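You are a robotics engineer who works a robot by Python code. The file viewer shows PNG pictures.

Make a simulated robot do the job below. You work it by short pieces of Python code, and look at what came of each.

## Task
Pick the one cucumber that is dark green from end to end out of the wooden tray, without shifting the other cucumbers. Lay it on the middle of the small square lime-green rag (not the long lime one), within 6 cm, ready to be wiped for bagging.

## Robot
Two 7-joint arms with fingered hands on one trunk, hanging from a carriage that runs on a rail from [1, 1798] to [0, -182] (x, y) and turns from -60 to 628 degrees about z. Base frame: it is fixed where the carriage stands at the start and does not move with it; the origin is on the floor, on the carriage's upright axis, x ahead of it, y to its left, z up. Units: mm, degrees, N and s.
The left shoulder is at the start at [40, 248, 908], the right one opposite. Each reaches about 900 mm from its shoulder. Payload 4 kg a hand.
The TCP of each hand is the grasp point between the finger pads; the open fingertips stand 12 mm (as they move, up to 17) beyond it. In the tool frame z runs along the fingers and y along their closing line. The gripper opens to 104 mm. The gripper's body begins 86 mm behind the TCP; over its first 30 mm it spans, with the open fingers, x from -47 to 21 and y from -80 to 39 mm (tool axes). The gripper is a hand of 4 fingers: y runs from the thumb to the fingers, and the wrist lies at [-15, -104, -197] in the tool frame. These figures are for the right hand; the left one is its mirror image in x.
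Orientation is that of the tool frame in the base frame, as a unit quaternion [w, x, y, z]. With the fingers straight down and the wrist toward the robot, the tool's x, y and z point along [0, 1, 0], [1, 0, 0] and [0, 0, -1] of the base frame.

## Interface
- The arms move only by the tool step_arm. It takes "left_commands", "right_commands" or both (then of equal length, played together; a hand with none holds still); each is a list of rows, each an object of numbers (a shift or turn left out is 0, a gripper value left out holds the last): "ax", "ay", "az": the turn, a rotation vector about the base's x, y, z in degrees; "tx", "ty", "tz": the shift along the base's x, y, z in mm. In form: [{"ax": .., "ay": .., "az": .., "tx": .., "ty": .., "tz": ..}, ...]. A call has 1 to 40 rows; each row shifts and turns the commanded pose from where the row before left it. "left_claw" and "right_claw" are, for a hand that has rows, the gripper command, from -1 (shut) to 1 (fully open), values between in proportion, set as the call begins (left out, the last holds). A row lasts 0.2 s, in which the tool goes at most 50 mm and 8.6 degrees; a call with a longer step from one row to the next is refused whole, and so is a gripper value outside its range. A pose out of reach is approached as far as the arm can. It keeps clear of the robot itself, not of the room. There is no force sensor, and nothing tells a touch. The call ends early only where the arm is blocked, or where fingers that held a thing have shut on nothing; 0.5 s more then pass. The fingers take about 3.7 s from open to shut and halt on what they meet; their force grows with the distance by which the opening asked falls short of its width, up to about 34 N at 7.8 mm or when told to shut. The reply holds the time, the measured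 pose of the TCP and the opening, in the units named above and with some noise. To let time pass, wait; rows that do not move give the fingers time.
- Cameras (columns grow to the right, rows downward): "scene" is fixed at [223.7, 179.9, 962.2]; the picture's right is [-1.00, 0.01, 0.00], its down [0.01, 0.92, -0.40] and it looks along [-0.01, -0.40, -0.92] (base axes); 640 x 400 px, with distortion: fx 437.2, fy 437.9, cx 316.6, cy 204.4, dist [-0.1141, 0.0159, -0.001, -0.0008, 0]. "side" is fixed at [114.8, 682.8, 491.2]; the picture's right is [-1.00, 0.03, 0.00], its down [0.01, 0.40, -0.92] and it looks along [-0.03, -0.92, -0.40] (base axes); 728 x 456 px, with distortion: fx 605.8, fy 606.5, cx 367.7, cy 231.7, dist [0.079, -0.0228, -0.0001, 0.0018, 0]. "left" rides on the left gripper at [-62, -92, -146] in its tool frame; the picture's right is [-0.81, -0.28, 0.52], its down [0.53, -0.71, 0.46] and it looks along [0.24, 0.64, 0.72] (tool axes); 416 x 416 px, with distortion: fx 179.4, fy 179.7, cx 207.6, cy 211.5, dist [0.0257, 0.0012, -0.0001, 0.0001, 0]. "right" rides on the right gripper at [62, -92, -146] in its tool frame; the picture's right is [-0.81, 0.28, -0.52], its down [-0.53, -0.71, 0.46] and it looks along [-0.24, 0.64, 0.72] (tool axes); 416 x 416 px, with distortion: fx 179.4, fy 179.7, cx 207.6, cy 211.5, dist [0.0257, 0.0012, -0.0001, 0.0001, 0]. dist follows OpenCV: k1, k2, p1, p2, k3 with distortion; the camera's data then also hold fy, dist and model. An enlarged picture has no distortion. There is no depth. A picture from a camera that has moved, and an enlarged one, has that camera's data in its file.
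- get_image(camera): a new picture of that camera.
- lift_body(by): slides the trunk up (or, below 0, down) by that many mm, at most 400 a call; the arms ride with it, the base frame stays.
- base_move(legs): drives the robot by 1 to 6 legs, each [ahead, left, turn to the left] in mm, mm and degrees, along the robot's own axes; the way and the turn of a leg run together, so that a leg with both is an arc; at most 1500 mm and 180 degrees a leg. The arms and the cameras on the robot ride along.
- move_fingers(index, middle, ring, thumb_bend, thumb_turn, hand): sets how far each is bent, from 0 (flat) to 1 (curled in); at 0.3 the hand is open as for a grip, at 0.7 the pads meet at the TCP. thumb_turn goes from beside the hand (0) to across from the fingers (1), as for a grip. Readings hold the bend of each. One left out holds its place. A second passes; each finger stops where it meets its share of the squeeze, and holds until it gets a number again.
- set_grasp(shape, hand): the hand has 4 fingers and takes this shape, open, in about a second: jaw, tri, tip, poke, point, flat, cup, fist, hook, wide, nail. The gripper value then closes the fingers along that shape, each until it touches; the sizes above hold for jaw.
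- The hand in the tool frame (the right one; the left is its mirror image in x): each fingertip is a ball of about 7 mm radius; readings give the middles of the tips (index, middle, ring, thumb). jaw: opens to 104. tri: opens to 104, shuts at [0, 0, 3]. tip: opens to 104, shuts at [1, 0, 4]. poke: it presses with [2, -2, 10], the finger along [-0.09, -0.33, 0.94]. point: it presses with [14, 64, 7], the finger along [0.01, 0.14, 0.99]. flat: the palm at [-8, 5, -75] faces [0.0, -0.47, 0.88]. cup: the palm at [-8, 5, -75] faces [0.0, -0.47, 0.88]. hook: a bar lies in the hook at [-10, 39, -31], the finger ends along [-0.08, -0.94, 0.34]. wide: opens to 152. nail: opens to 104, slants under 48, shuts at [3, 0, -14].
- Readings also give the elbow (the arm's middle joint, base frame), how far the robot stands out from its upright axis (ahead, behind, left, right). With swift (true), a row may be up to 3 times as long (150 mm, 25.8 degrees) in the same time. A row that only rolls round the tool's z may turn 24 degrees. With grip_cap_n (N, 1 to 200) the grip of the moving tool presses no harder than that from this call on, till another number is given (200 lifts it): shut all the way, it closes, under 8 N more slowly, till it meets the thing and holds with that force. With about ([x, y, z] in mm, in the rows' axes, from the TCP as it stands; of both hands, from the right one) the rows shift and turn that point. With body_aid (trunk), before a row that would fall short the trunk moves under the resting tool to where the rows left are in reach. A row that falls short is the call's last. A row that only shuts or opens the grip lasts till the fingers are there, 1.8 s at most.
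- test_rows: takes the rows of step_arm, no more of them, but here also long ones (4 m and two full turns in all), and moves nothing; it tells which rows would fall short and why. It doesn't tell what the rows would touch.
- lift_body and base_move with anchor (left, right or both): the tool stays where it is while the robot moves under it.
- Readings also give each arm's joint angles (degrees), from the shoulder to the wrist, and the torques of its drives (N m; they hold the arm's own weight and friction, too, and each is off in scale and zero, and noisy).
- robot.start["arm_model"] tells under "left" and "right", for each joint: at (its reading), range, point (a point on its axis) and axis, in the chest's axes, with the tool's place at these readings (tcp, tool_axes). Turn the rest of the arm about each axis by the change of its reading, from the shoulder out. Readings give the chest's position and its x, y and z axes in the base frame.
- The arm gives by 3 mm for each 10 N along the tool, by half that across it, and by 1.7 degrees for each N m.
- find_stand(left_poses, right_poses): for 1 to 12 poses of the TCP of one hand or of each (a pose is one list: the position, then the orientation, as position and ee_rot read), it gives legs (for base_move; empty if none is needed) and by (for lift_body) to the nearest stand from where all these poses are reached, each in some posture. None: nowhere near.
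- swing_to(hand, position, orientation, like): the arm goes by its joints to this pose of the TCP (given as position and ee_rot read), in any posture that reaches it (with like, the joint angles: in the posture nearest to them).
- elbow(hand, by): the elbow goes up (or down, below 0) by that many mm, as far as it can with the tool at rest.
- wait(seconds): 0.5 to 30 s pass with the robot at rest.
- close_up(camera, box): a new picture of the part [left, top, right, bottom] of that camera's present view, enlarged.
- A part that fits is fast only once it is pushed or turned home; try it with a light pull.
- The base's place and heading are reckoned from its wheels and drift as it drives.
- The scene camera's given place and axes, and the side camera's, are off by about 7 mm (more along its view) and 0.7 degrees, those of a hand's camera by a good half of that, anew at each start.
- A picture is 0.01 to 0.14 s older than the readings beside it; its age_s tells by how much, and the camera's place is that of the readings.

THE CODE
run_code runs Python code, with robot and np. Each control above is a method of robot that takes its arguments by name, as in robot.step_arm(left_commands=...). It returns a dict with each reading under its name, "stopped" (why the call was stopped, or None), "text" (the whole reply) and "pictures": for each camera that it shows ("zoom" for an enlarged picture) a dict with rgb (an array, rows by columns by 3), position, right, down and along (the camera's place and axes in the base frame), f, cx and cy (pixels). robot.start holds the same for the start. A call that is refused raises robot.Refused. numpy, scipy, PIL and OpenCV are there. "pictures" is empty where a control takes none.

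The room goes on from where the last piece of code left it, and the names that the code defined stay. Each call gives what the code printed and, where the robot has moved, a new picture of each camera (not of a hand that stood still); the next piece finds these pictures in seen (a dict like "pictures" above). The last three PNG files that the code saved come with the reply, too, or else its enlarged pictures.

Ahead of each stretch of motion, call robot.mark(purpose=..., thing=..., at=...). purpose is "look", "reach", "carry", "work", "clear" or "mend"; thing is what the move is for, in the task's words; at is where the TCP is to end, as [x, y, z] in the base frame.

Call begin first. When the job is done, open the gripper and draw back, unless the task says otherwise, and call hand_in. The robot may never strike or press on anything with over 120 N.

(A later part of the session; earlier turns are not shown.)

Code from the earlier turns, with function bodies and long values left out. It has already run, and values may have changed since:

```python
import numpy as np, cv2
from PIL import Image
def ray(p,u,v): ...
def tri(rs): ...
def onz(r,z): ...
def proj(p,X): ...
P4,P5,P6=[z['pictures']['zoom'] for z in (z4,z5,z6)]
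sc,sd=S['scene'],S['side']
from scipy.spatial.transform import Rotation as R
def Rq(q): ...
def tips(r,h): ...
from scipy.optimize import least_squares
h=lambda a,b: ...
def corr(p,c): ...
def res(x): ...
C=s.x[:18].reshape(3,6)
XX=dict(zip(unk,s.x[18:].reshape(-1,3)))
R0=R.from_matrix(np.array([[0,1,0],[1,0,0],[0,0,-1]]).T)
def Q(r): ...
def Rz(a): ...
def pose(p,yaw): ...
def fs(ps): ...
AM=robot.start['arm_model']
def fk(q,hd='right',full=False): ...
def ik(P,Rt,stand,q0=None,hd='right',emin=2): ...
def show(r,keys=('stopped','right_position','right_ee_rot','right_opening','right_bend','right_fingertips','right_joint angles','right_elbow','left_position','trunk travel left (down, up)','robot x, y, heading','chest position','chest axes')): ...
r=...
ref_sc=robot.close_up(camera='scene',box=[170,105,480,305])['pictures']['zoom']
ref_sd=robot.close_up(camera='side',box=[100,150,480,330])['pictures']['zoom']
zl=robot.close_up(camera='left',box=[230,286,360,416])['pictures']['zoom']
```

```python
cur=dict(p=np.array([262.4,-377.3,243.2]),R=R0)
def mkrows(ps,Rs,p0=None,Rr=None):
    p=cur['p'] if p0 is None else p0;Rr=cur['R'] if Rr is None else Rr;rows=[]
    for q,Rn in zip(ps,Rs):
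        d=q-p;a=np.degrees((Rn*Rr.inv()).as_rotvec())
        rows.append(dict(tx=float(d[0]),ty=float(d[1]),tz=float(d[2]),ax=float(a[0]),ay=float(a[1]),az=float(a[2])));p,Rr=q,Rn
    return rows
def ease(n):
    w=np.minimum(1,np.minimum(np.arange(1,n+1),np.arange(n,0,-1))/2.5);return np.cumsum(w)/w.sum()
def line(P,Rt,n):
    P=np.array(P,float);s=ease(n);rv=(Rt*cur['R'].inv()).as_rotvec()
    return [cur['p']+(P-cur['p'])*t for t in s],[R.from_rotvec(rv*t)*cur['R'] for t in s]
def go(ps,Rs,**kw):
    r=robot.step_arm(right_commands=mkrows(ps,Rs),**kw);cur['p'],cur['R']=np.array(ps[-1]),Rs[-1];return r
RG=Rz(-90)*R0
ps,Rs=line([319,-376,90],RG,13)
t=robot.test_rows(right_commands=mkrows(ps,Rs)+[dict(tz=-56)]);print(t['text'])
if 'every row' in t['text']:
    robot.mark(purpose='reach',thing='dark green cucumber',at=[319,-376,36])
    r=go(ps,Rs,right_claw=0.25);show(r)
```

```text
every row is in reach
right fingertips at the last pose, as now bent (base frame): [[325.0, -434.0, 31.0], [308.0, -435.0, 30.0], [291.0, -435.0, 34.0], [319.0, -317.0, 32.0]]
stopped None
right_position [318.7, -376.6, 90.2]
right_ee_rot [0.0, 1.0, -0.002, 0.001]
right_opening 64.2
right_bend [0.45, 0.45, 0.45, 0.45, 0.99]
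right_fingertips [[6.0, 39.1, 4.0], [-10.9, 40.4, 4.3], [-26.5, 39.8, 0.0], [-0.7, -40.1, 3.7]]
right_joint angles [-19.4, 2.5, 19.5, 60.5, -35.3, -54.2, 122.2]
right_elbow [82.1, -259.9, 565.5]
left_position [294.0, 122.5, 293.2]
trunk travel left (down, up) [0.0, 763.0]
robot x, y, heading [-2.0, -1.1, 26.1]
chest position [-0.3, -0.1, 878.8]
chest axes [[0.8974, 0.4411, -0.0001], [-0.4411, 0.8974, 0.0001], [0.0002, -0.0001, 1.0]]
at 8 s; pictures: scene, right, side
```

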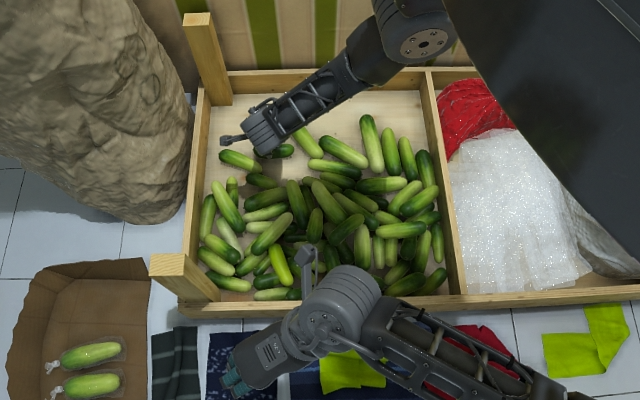

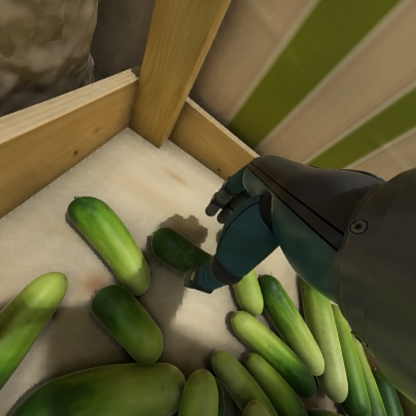

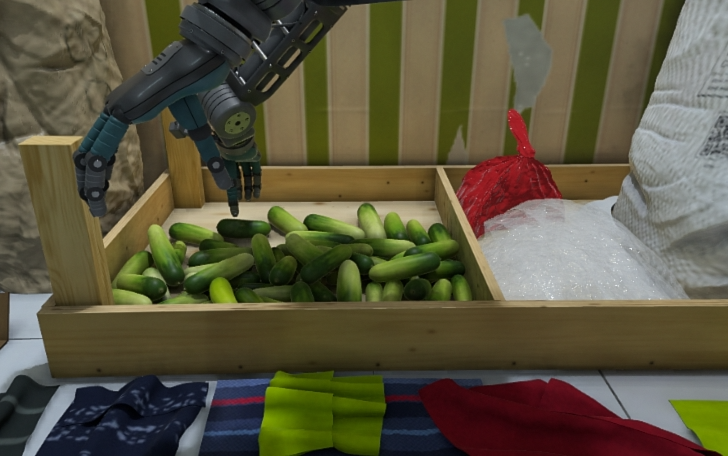

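```python
q1=robot.close_up(camera='right',box=[120,170,260,310])['pictures']['zoom']
q2=robot.close_up(camera='side',box=[180,165,310,255])['pictures']['zoom']
for i,(p,c) in enumerate(((q1,C[2]),(q2,C[1]))):
    if i==0:
        c=np.r_[Rz(-90).apply(c[:3]),Rz(-90).apply(c[3:])]
    k=2 if i==0 else 1
    im=cv2.resize(p['rgb'],None,fx=k,fy=k,interpolation=cv2.INTER_CUBIC)
    for t in list(tips(r,'right'))+[XX[n] for n in('T stem cap','T end cap','T mid','stem','A light','C far')]:
        u=proj(corr(p,c),t)*k;cv2.circle(im,(int(u[0]),int(u[1])),3,(255,0,0),-1)
    Image.fromarray(im).save(f'chk{i}.png')
```

```text
at 8 s; pictures: chk0.png, chk1.png
```

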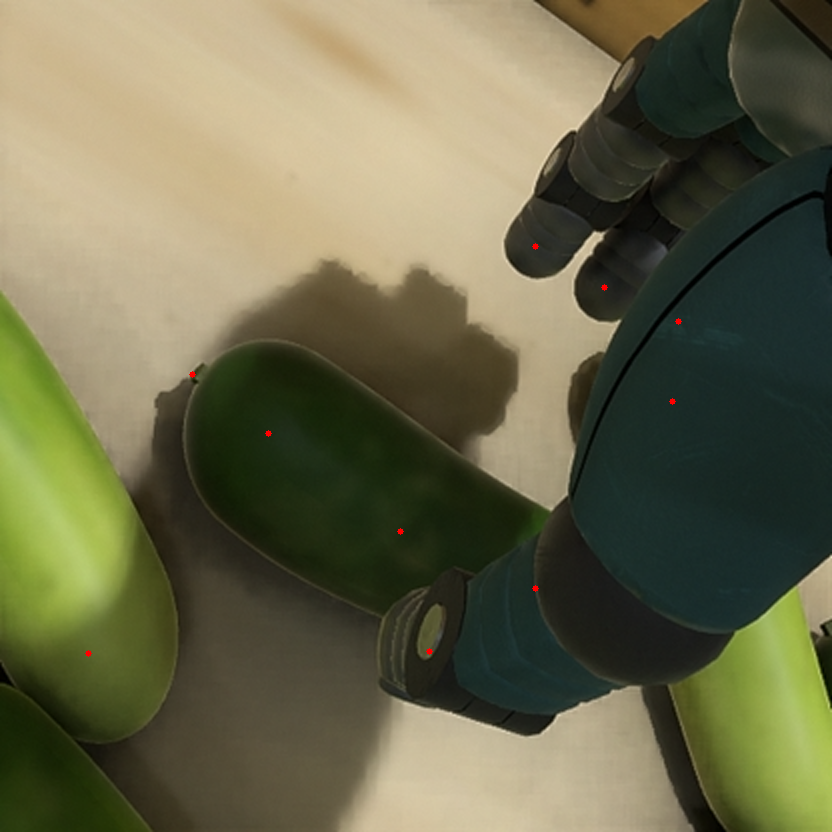

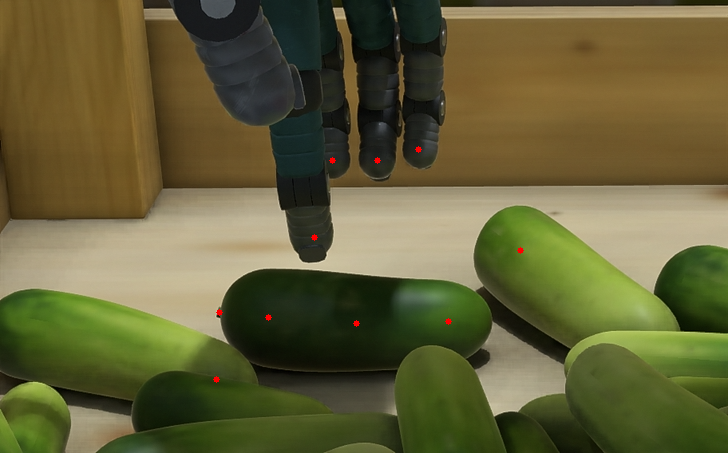

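```python
robot.mark(purpose='reach',thing='dark green cucumber',at=[319,-375,36])
r=go(*line([319,-375,36],RG,5));show(r,('stopped','right_position','right_ee_rot','right_fingertips','right_joint angles'))
if not r['stopped'] and np.linalg.norm(np.array(r['right_position'])-cur['p'])<4:
    r=robot.step_arm(right_commands=[dict(tx=0)],right_claw=-1,grip_cap_n=12);show(r)
q1=robot.close_up(camera='right',box=[120,170,260,310])['pictures']['zoom']
q2=robot.close_up(camera='side',box=[180,165,310,255])['pictures']['zoom']
```

```text
stopped None
right_position [317.6, -374.6, 34.3]
right_ee_rot [-0.001, 1.0, -0.001, 0.0]
right_fingertips [[6.0, 39.1, 4.0], [-10.9, 40.4, 4.3], [-26.5, 39.8, 0.0], [-0.7, -40.1, 3.7]]
right_joint angles [-6.7, 9.0, 8.8, 31.7, -37.1, -44.8, 138.4]
stopped None
right_position [318.2, -375.2, 35.3]
right_ee_rot [-0.001, 1.0, -0.001, 0.0]
right_opening 28.5
right_bend [0.6, 0.61, 0.61, 0.57, 1.0]
right_fingertips [[4.9, 19.3, 4.4], [-11.2, 19.5, 3.7], [-27.8, 19.8, 0.9], [0.9, -24.0, 3.4]]
right_joint angles [-6.6, 9.0, 8.8, 31.6, -37.2, -44.8, 138.5]
right_elbow [161.0, -256.4, 555.3]
left_position [293.6, 123.7, 292.8]
trunk travel left (down, up) [0.0, 763.0]
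robot x, y, heading [-2.0, -1.1, 26.1]
chest position [-0.1, -0.2, 878.3]
chest axes [[0.8974, 0.4411, 0.0], [-0.4411, 0.8974, 0.0], [0.0, 0.0, 1.0]]
at 12 s; pictures: scene, right, side, 050_zoom.png, 051_zoom.png
```

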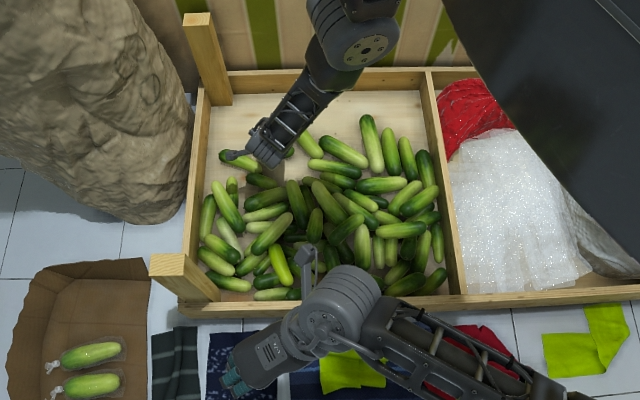

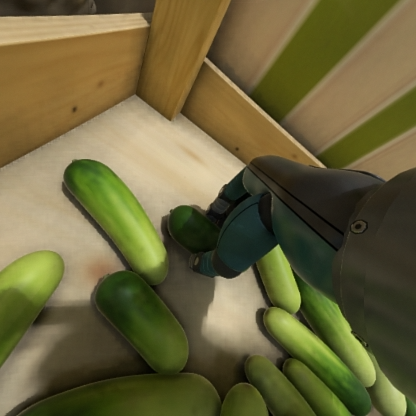

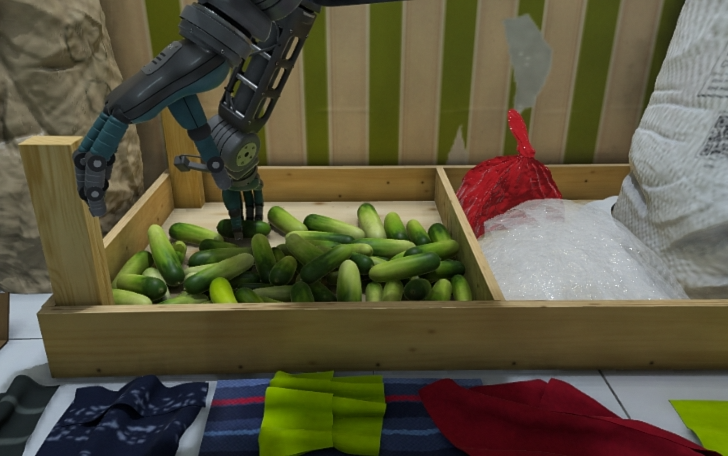

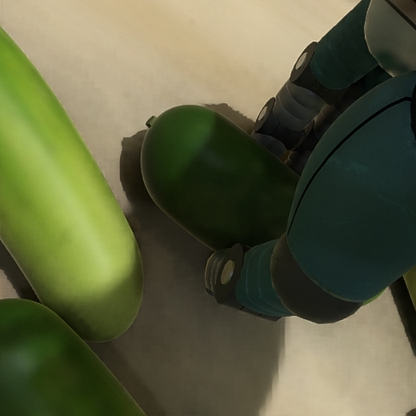

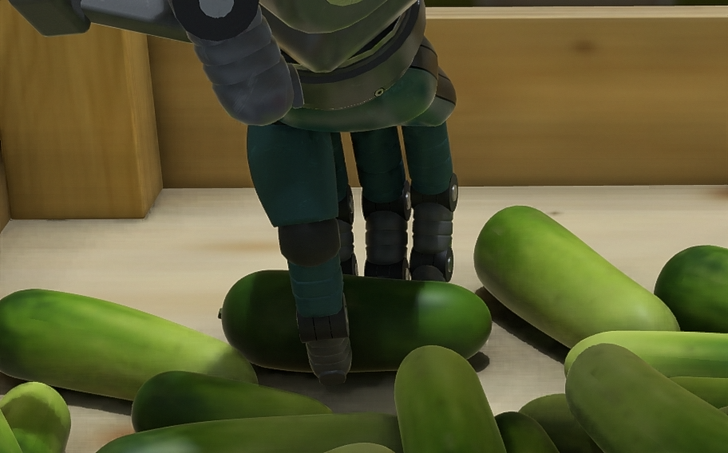

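```python
qg=r['right_joint angles'];grip_pic=q1
for yaw in (-90,-60,0,90):
    for y in (100,150,200,250,300,350):
        print(yaw,y,ik([148,115,21],Rz(yaw)*R0,(y,26.1,878.4),qg))
c4,c5=corr(P4,C[0]),corr(P5,C[1])
for n,a,b in [('flap near corner',(320,346),(411,402)),('ridge mid',(312,209),(412,212)),('ridge left',(178,203),(172,188)),('ridge right',(416,238),(603,249)),('ridge2',(303,158),(404,162))]:
    print(n,tri([ray(c4,*a),ray(c5,*b)]))
# profile of the flap's edge, from the left hand camera, on the plane x~135
for a in [(161,612),(200,626),(260,630),(310,641),(350,658),(372,680),(400,700),(440,713),(470,697),(500,700),(535,714),(580,731),(630,732),(680,745),(772,783)]:
    o,d=ray(zl,a[0]/2,a[1]/2);print(a,(o+d*(135-o[0])/d[0]).round(0),onz((o,d),18))
```

```text
-90 100 (array([  2., -23.,  -3.,  16., -59., -64., 172.]), 55.1)
-90 150 (array([  2., -23.,  19.,  15., -80., -59., 172.]), 35.2)
-90 200 (array([  1., -21.,  29.,  15., -90., -55., 172.]), 18.5)
-90 250 (array([ -1., -18.,  29.,  15., -90., -51., 172.]), 4.7)
-90 300 (array([-10.,  -9.,  -4.,  27., -54., -54., 167.]), 0.0)
-90 350 (array([-16.,  -6.,  -2.,  34., -52., -52., 163.]), 0.0)
-60 100 (array([  3., -20., -48.,  10., -38., -63., 167.]), 47.7)
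-60 150 (array([  0., -18., -38.,  10., -49., -60., 168.]), 29.6)
-60 200 (array([ -2., -16., -20.,  10., -68., -56., 169.]), 14.2)
-60 250 (array([ -4., -12., -22.,  10., -68., -53., 172.]), 1.8)
-60 300 (array([-15.,  -6., -19.,  28., -67., -51., 164.]), 0.0)
-60 350 (array([-19.,  -2., -17.,  33., -66., -48., 162.]), 0.0)
0 100 (array([ -4., -15., -45.,  10., -88., -47., 150.]), 19.4)
0 150 (array([ -6., -11., -49.,  10., -88., -47., 155.]), 6.8)
0 200 (array([-11.,  -4., -47.,  20., -90., -46., 154.]), 0.0)
0 250 (array([-16.,   3., -46.,  29., -90., -44., 154.]), 0.0)
0 300 (array([-18.,   8., -47.,  31., -91., -44., 158.]), 0.0)
0 350 (array([-19.,  11., -49.,  29., -93., -43., 165.]), 0.0)
90 100 (array([ 19., -17., 147.,  29., -21., -40., 172.]), 1.3)
90 150 (array([ 19., -15., 145.,  35., -20., -47., 172.]), 0.0)
90 200 (array([ 17., -12., 144.,  37., -21., -52., 172.]), 0.0)
90 250 (array([ 15.,  -8., 145.,  36., -23., -56., 172.]), 0.0)
90 300 (array([ 13.,  -2., 147.,  33., -27., -58., 172.]), 0.4)
90 350 (array([ 10.,   2., 147.,  31., -28., -61., 172.]), 6.8)
flap near corner (array([133.8, 172.7,  16.4]), [0.2, 0.2])
ridge mid (array([134.5,  97.2,  26.4]), [0.2, 0.2])
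ridge left (array([213.9,  91.8,  33.2]), [0.8, 0.8])
ridge right (array([ 73.2, 115.3,  24.9]), [0.1, 0.1])
ridge2 (array([137.8,  67.3,  23.7]), [0.3, 0.3])
(161, 612) [135. 173.   9.] [137.2 170.2  18. ]
(200, 626) [135. 161.  11.] [136.8 159.2  18. ]
(260, 630) [135. 148.  -2.] [139.8 142.7  18. ]
(310, 641) [135. 136.  -6.] [140.6 129.6  18. ]
(350, 658) [135. 124.  -2.] [139.6 119.7  18. ]
(372, 680) [135. 116.  11.] [136.6 114.6  18. ]
(400, 700) [135. 108.  21.] [134.4 108.1  18. ]
(440, 713) [135.  98.  21.] [134.3  98.8  18. ]
(470, 697) [135.  94.   1.] [139.1  91.5  18. ]
(500, 700) [135.  88.  -5.] [140.3  84.7  18. ]
(535, 714) [135.  80.  -2.] [139.6  77.2  18. ]
(580, 731) [135.  70.   1.] [139.   67.9  18. ]
(630, 732) [135.  59. -11.] [141.5  57.3  18. ]
(680, 745) [135.  49. -12.] [141.9  47.4  18. ]
(772, 783) [135.  31.  -4.] [140.1  30.7  18. ]
at 12 s; pictures: none, as the robot has not moved
```

```python
def bez(pts,Rt,n):
    pts=[cur['p']]+[np.array(p,float) for p in pts];s=ease(n);rv=(Rt*cur['R'].inv()).as_rotvec();out=[]
    for t in s:
        b=pts
        while len(b)>1:b=[b[i]*(1-t)+b[i+1]*t for i in range(len(b)-1)]
        out.append(b[0])
    return out,[R.from_rotvec(rv*np.clip((t-.2)/.8,0,1))*cur['R'] for t in s]
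for Y,yaw in ((330,-90),(350,-90),(330,-80),(270,0)):
    ps,Rs=bez([[319,-375,140],[290,-350,175],[148,118-Y,175]],Rz(yaw)*R0,13)
    print(Y,yaw,robot.test_rows(right_commands=mkrows(ps,Rs)+[dict(tz=-155)])['text'])
```

```text
330 -90 every row is in reach
right fingertips at the last pose, as now bent (base frame): [[153.0, -232.0, 16.0], [137.0, -231.0, 16.0], [120.0, -232.0, 20.0], [149.0, -188.0, 17.0]]
350 -90 every row is in reach
right fingertips at the last pose, as now bent (base frame): [[153.0, -252.0, 16.0], [137.0, -251.0, 16.0], [120.0, -252.0, 20.0], [149.0, -208.0, 17.0]]
330 -80 every row is in reach
right fingertips at the last pose, as now bent (base frame): [[156.0, -231.0, 16.0], [140.0, -233.0, 16.0], [124.0, -237.0, 20.0], [145.0, -188.0, 17.0]]
270 0 every row is in reach
right fingertips at the last pose, as now bent (base frame): [[168.0, -147.0, 16.0], [167.0, -163.0, 16.0], [168.0, -180.0, 20.0], [124.0, -151.0, 17.0]]
at 12 s; pictures: scene, side
```

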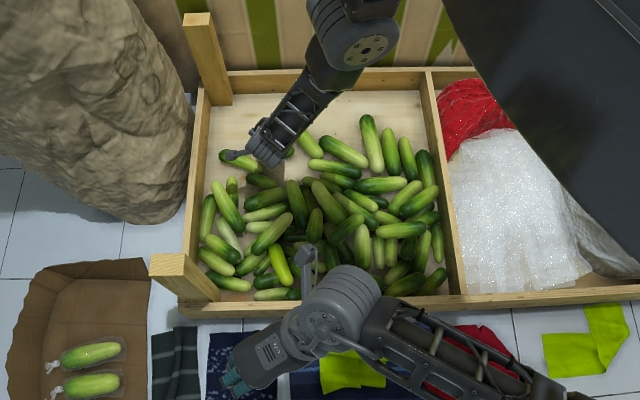

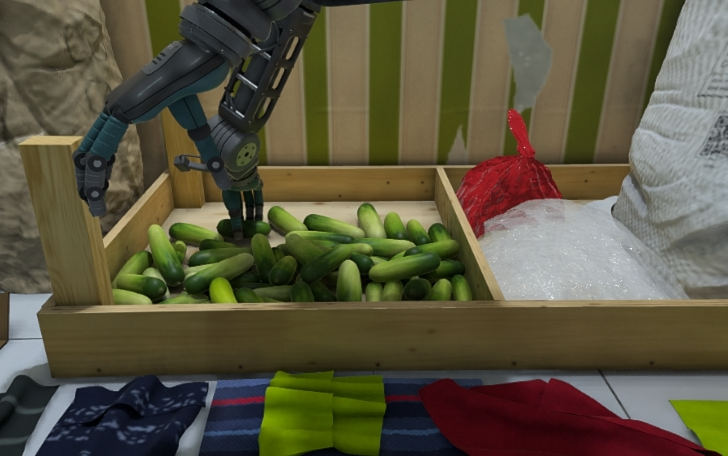

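```python
robot.mark(purpose='carry',thing='dark green cucumber',at=[148,118,30])
ps,Rs=bez([[319,-375,120],[319,-375,175],[270,-330,175],[148,-212,175]],RG,15)
r=go(ps,Rs);show(r)
q1=robot.close_up(camera='right',box=[120,170,260,310])['pictures']['zoom']
u=proj(sd,r['right_position'])
q2=robot.close_up(camera='side',box=[int(u[0]-70),int(u[1]-50),int(u[0]+70),int(u[1]+40)])['pictures']['zoom']
```

```text
stopped None
right_position [147.9, -212.7, 174.0]
right_ee_rot [0.0, 1.0, -0.001, 0.001]
right_opening 28.4
right_bend [0.6, 0.61, 0.6, 0.57, 1.0]
right_fingertips [[5.7, 20.0, 4.0], [-11.2, 19.5, 3.7], [-27.0, 21.0, -0.2], [0.2, -23.7, 4.2]]
right_joint angles [-41.2, 7.6, -21.5, 91.7, -31.8, -83.1, 153.0]
right_elbow [-13.0, -320.0, 616.2]
left_position [294.1, 122.8, 292.9]
trunk travel left (down, up) [0.0, 763.0]
robot x, y, heading [-2.0, -1.1, 26.1]
chest position [-0.9, 1.7, 876.9]
chest axes [[0.8974, 0.4411, 0.0001], [-0.4411, 0.8974, 0.0], [-0.0001, 0.0, 1.0]]
at 16 s; pictures: scene, right, side, 059_zoom.png, 060_zoom.png
```

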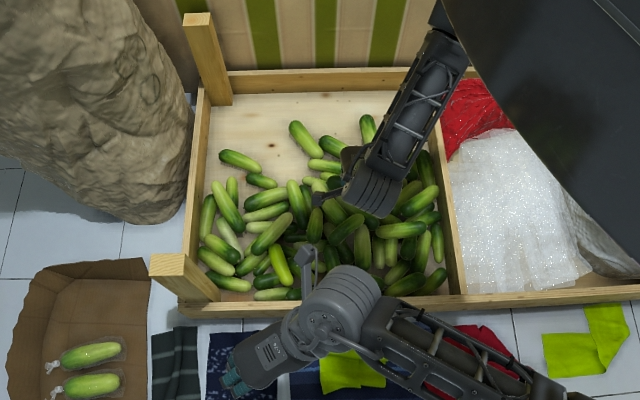

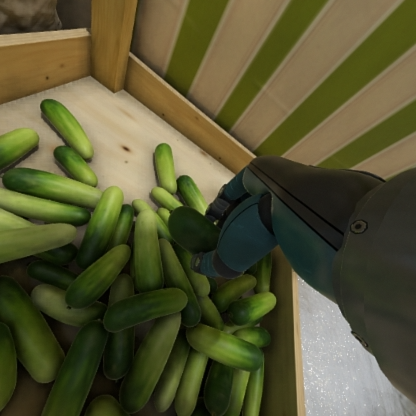

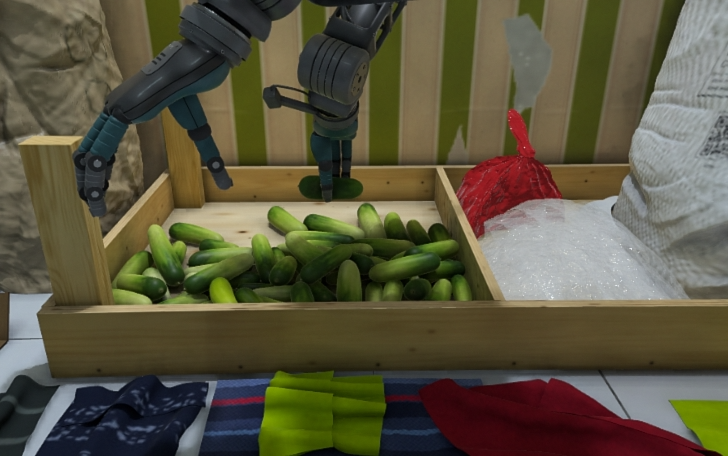

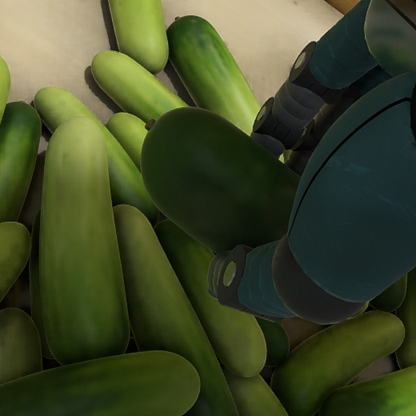

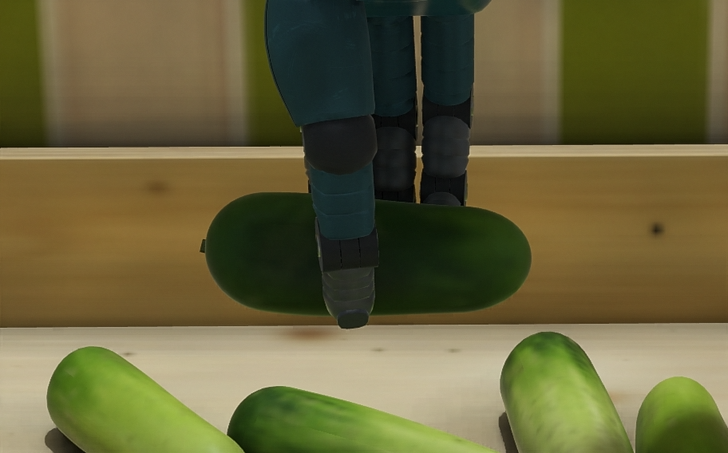

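```python
held_pic=q1
robot.mark(purpose='carry',thing='dark green cucumber',at=[148,118,30])
th=np.radians(26.15)
r=robot.base_move(legs=[[float(330*np.sin(th)),float(330*np.cos(th)),0]]);show(r)
```

```text
stopped None
right_position [147.0, 118.0, 174.1]
right_ee_rot [0.0, 1.0, -0.002, 0.001]
right_opening 27.5
right_bend [0.6, 0.6, 0.6, 0.57, 1.0]
right_fingertips [[5.7, 20.0, 4.0], [-10.9, 19.3, 4.2], [-27.8, 20.8, 0.2], [1.2, -24.5, 2.8]]
right_joint angles [-41.2, 7.6, -21.4, 91.7, -31.7, -83.0, 152.8]
right_elbow [-13.8, 14.9, 617.4]
left_position [293.5, 451.3, 292.0]
trunk travel left (down, up) [0.0, 763.0]
robot x, y, heading [-0.1, 332.9, 26.3]
chest position [-0.0, 330.3, 878.5]
chest axes [[0.8982, 0.4396, -0.0002], [-0.4396, 0.8982, -0.0003], [0.0, 0.0004, 1.0]]
at 18 s; pictures: scene, right, left, side
```

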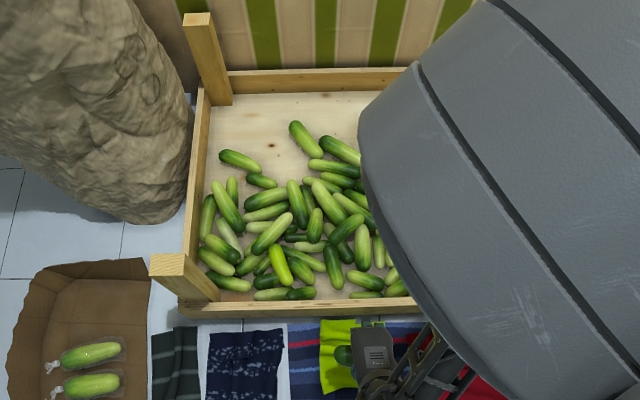

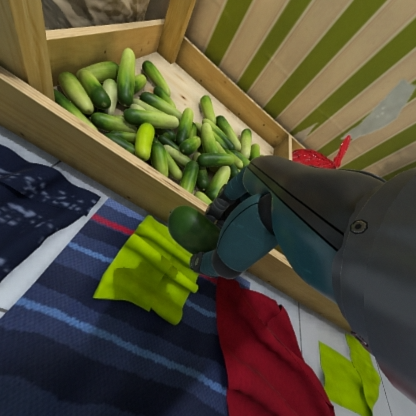

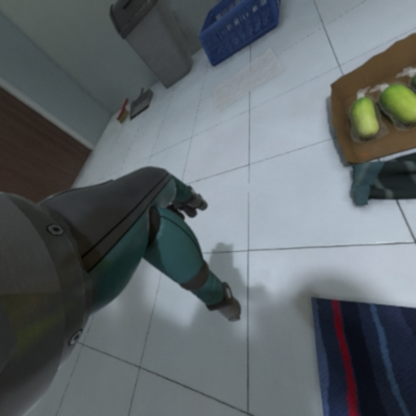

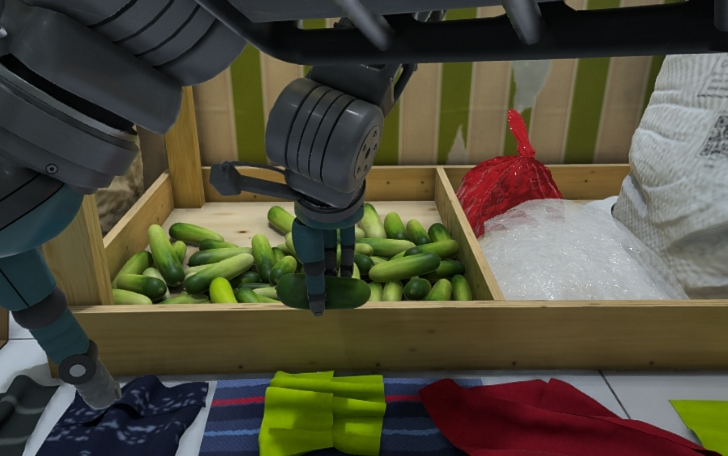

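```python
q3=robot.close_up(camera='right',box=[85,205,215,335])['pictures']['zoom']
cR=np.r_[Rz(-90).apply(C[2][:3]),Rz(-90).apply(C[2][3:])]
im=cv2.resize(q3['rgb'],None,fx=2,fy=2,interpolation=cv2.INTER_CUBIC)
im=(255*(im/255.)**.7).astype(np.uint8)
for t in [XX[n] for n in XX if n.startswith('rag')]+[[213.9,91.8,33.2],[73.2,115.3,24.9]]:
    u=proj(corr(q3,cR),t)*2;cv2.circle(im,(int(u[0]),int(u[1])),3,(255,0,0),-1)
Image.fromarray(im).save('a.png')
```

```text
at 18 s; pictures: a.png
```

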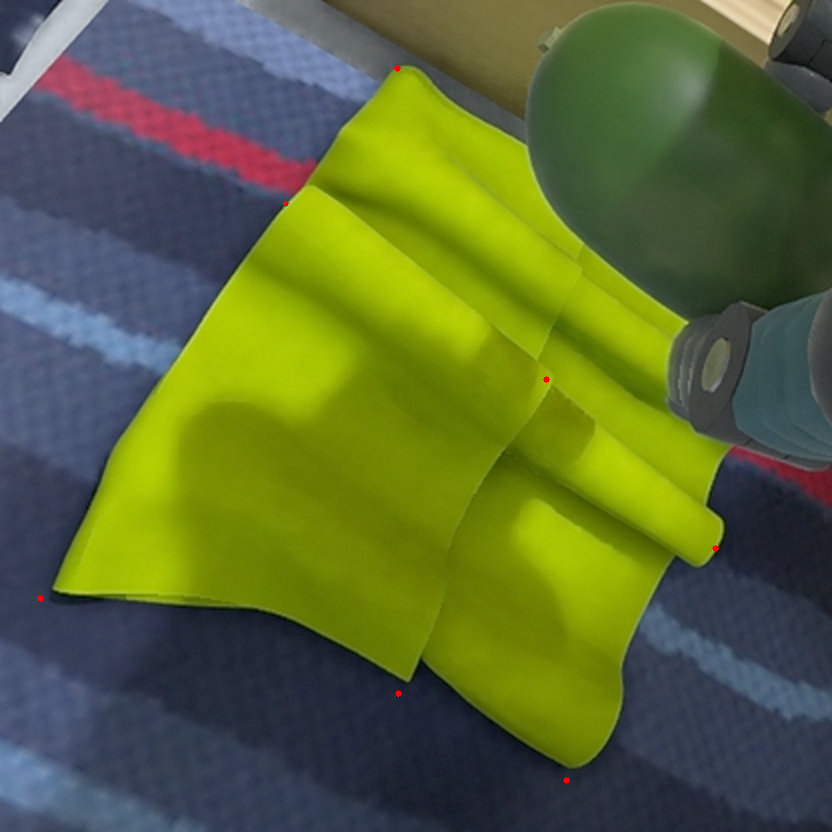

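```python
cur['p']=np.array([147.6,118.2,174.5])
robot.mark(purpose='carry',thing='dark green cucumber',at=[149,125,30])
r=go(*line([149,125,39],RG,9));show(r,('stopped','right_position','right_ee_rot','right_opening','right_fingertips','right_joint angles','right_joint torques'))
def look():
    a=robot.close_up(camera='right',box=[120,170,260,310])['pictures']['zoom']
    b=robot.close_up(camera='side',box=[240,350,410,456])['pictures']['zoom']
    return a,b
l1=look()
```

```text
stopped None
right_position [147.6, 125.8, 40.0]
right_ee_rot [-0.001, 1.0, -0.002, 0.001]
right_opening 28.0
right_fingertips [[5.7, 20.0, 4.0], [-10.9, 19.3, 4.2], [-27.8, 20.8, 0.2], [1.2, -24.5, 2.8]]
right_joint angles [-18.6, -0.7, -21.1, 44.5, -35.4, -62.5, 164.7]
right_joint torques [-1.49, -1.72, -0.63, 2.15, -0.14, -0.72, -0.03]
at 21 s; pictures: scene, right, side, 066_zoom.png, 067_zoom.png
```

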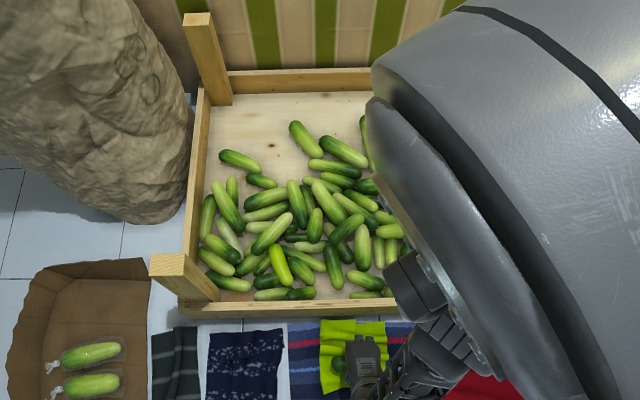

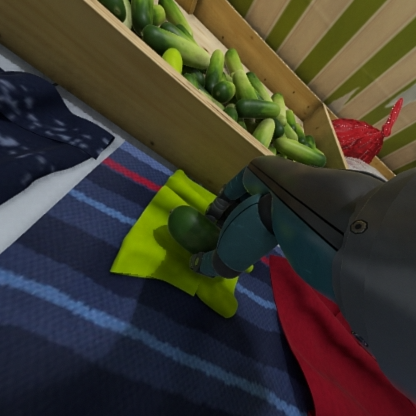

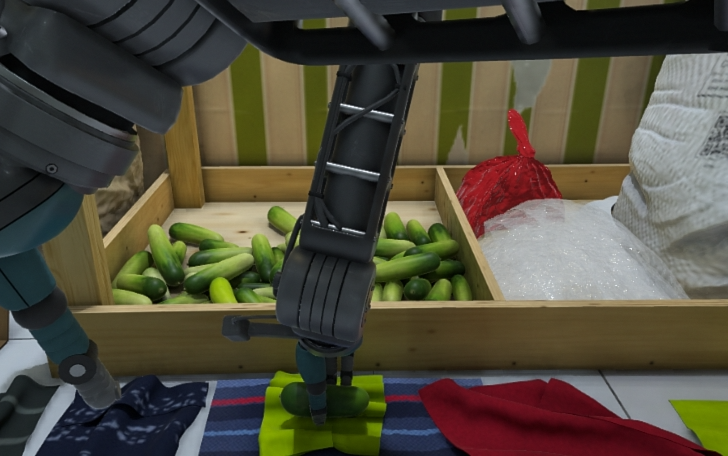

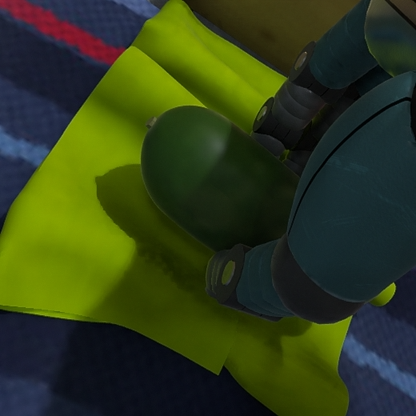

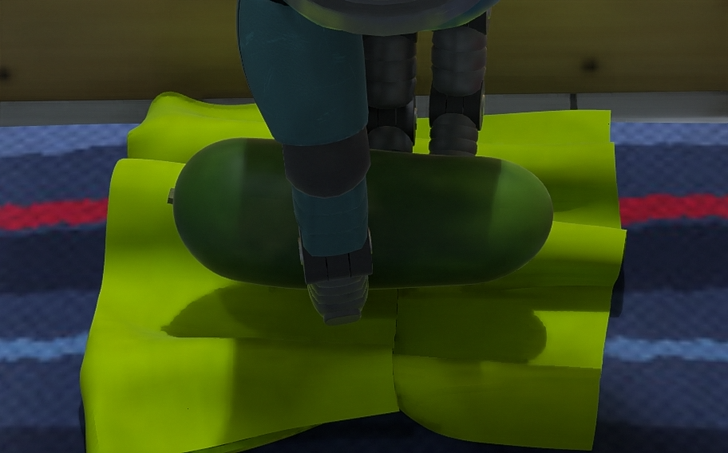

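```python
K=('stopped','right_position','right_ee_rot','right_opening','right_fingertips','right_joint angles','right_joint torques')
r=go(*line([149,125,30],RG,3));show(r,K)
l2=look()
```

```text
stopped None
right_position [148.8, 126.7, 30.5]
right_ee_rot [0.0, 1.0, -0.002, 0.002]
right_opening 28.1
right_fingertips [[5.7, 20.0, 4.0], [-10.3, 19.4, 4.3], [-27.3, 20.1, 0.0], [1.2, -24.5, 2.8]]
right_joint angles [-15.8, -1.5, -21.3, 38.6, -36.0, -60.2, 166.6]
right_joint torques [-1.76, -2.28, -0.41, 2.17, -0.18, -0.66, 0.06]
at 22 s; pictures: scene, right, side, 070_zoom.png, 071_zoom.png
```

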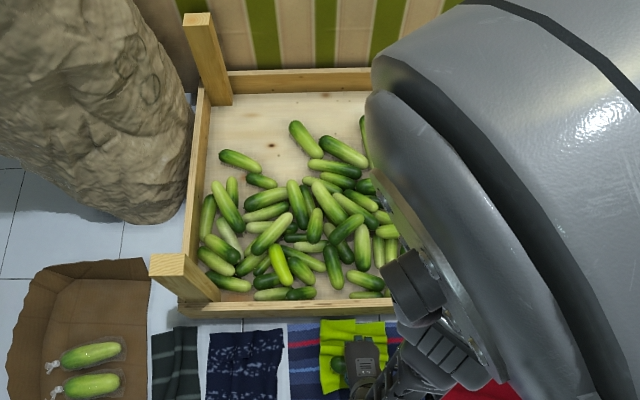

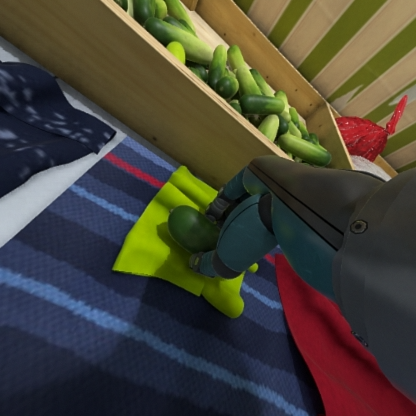

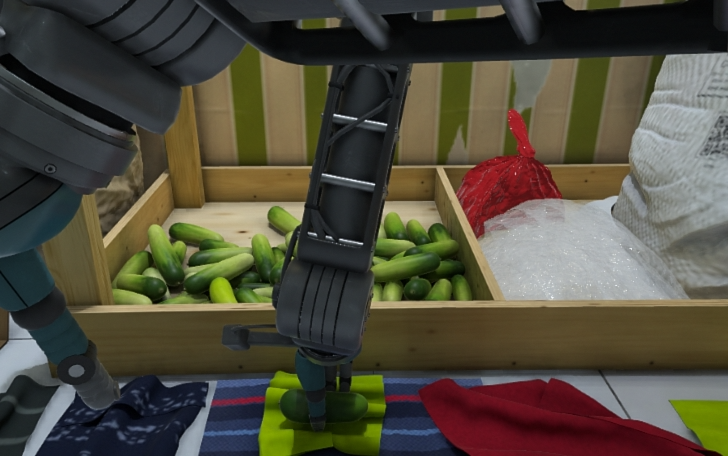

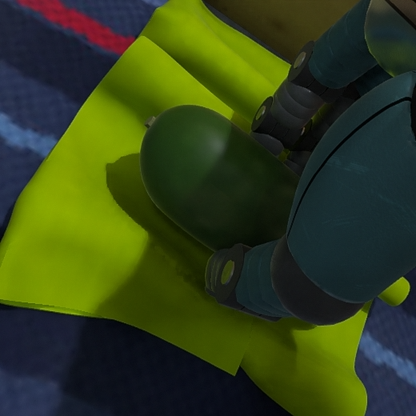

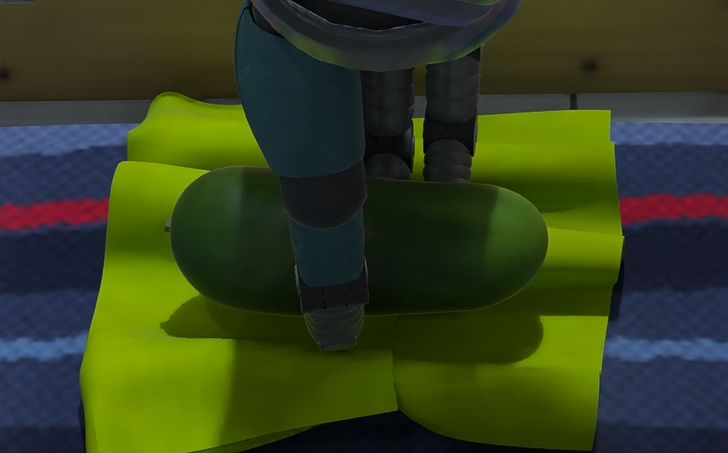

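```python
r=go(*line([149,124,24.5],RG,2));show(r,K)
l3=look()
```

```text
stopped None
right_position [147.6, 123.0, 24.2]
right_ee_rot [-0.001, 1.0, -0.002, 0.001]
right_opening 28.1
right_fingertips [[5.7, 20.0, 4.0], [-10.3, 19.4, 4.3], [-27.3, 20.1, 0.0], [1.2, -24.5, 2.8]]
right_joint angles [-13.9, -2.1, -21.4, 34.5, -36.5, -58.5, 168.0]
right_joint torques [-1.37, -1.38, -0.3, 1.97, -0.1, -0.69, 0.02]
at 23 s; pictures: scene, right, side, 074_zoom.png, 075_zoom.png
```

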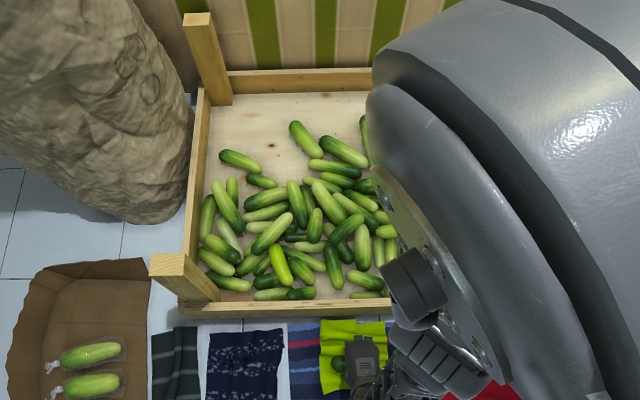

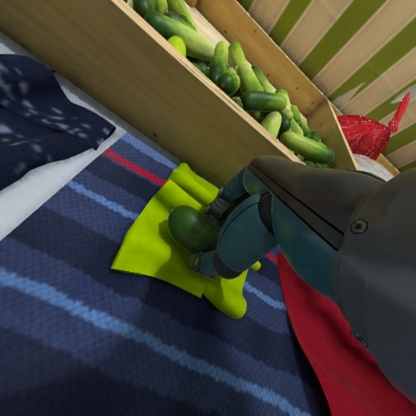

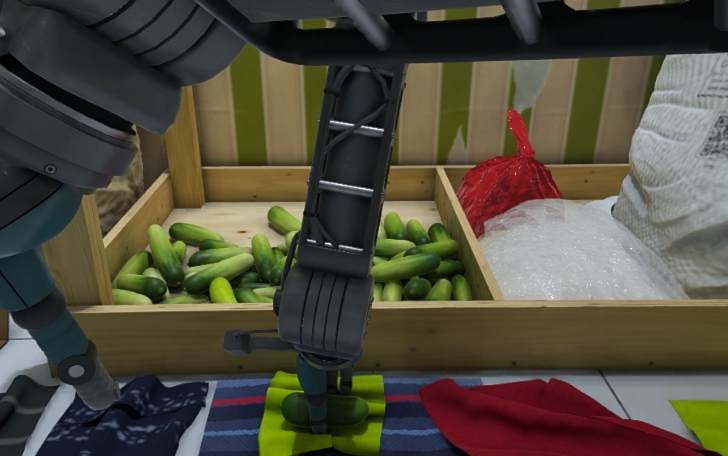

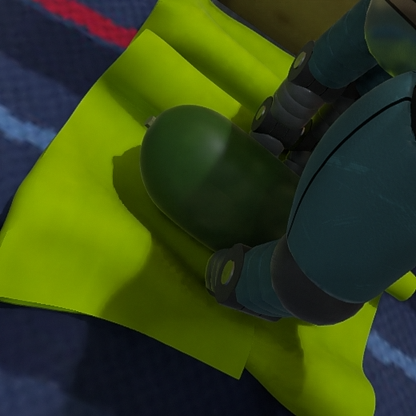

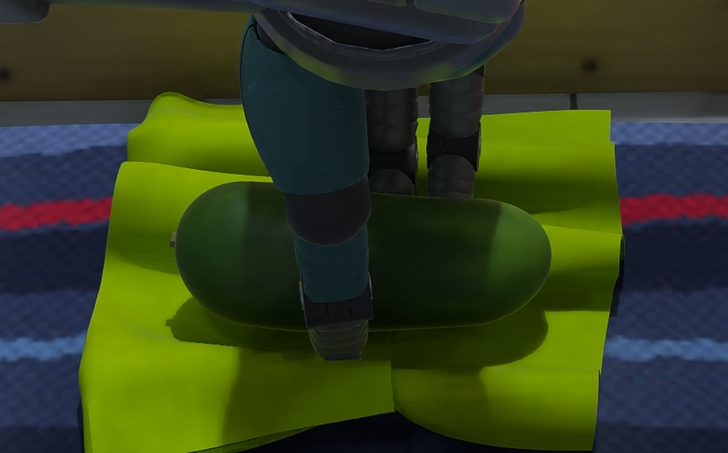

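```python
robot.mark(purpose='clear',thing='dark green cucumber',at=[149,124,200])
r=robot.step_arm(right_commands=[dict(tx=0)],right_claw=0.05);show(r,K)
l4=look()
```

```text
stopped None
right_position [147.8, 124.3, 24.8]
right_ee_rot [0.0, 1.0, -0.002, 0.001]
right_opening 53.4
right_fingertips [[6.3, 35.5, 3.9], [-10.5, 35.0, 3.8], [-27.8, 33.6, 0.2], [-0.8, -35.0, 3.2]]
right_joint angles [-13.9, -2.1, -21.4, 34.5, -36.5, -58.5, 168.0]
right_joint torques [-0.95, -2.43, -0.36, 1.63, -0.13, -0.59, 0.04]
at 24 s; pictures: scene, right, side, 078_zoom.png, 079_zoom.png
```

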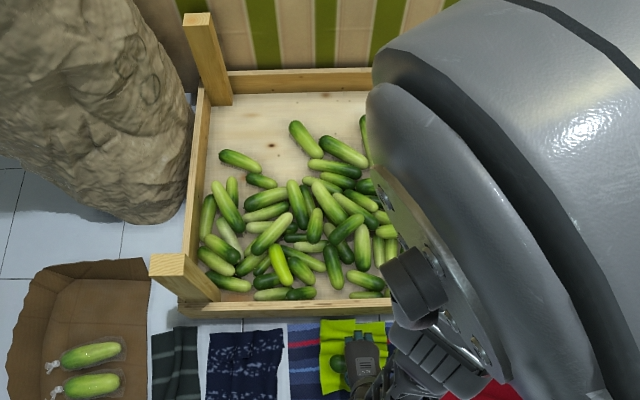

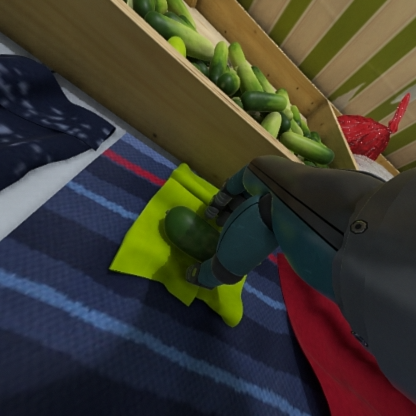

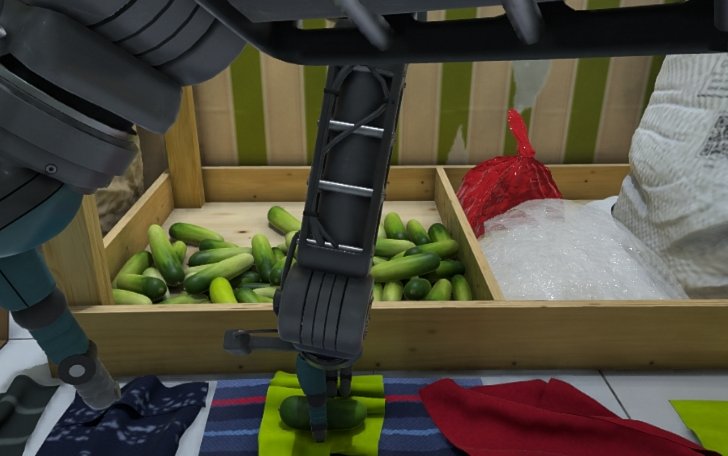

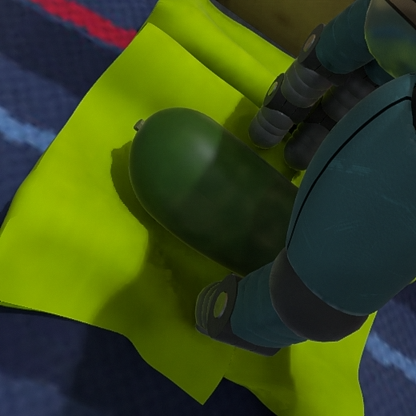

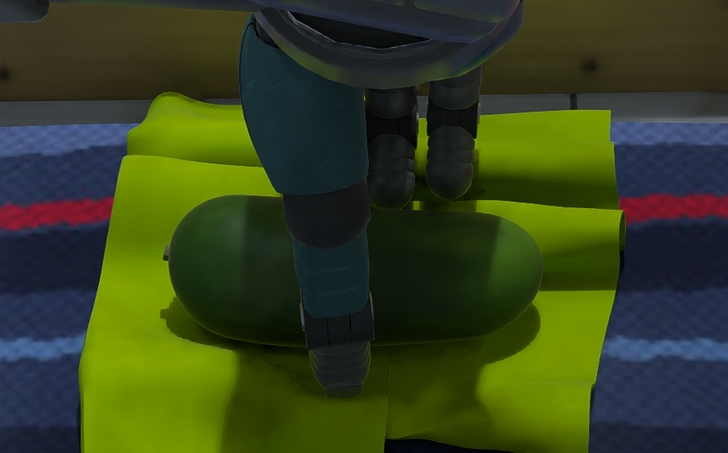

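```python
robot.mark(purpose='clear',thing='dark green cucumber',at=[149,124,205])
r=go(*line([149,124,205],RG,7),right_claw=1);show(r,K)
r=robot.wait(seconds=2);show(r,K)
f1=robot.close_up(camera='side',box=[240,350,410,456])['pictures']['zoom']
f2=robot.close_up(camera='right',box=[85,205,215,335])['pictures']['zoom']
f3=robot.close_up(camera='side',box=[100,150,480,330])['pictures']['zoom']
Image.fromarray(f1['rgb']).save('a.png')
Image.fromarray(f2['rgb']).resize((832,832),Image.LANCZOS).save('b.png')
Image.fromarray(np.vstack([ref_sd['rgb'],f3['rgb']])).save('c.png')
```

```text
stopped None
right_position [147.0, 123.5, 205.6]
right_ee_rot [0.0, 1.0, -0.002, 0.001]
right_opening 101.7
right_fingertips [[6.1, 59.0, 2.4], [-10.5, 58.2, 4.5], [-27.9, 57.8, 0.0], [0.2, -58.6, 2.4]]
right_joint angles [-44.4, 8.0, -21.4, 99.2, -32.4, -86.9, 150.8]
right_joint torques [-5.18, -0.06, -1.02, 4.66, -0.37, -0.44, 0.1]
stopped None
right_position [147.0, 123.6, 205.4]
right_ee_rot [0.0, 1.0, -0.002, 0.001]
right_opening 101.7
right_fingertips [[6.1, 59.0, 2.4], [-10.5, 58.2, 4.5], [-27.9, 57.8, 0.0], [0.2, -58.6, 2.4]]
right_joint angles [-44.4, 7.9, -21.4, 99.2, -32.4, -86.9, 150.8]
right_joint torques [-5.72, -0.23, -1.02, 4.9, -0.36, -0.56, 0.04]
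at 28 s; pictures: scene, right, side, a.png, b.png, c.png
```

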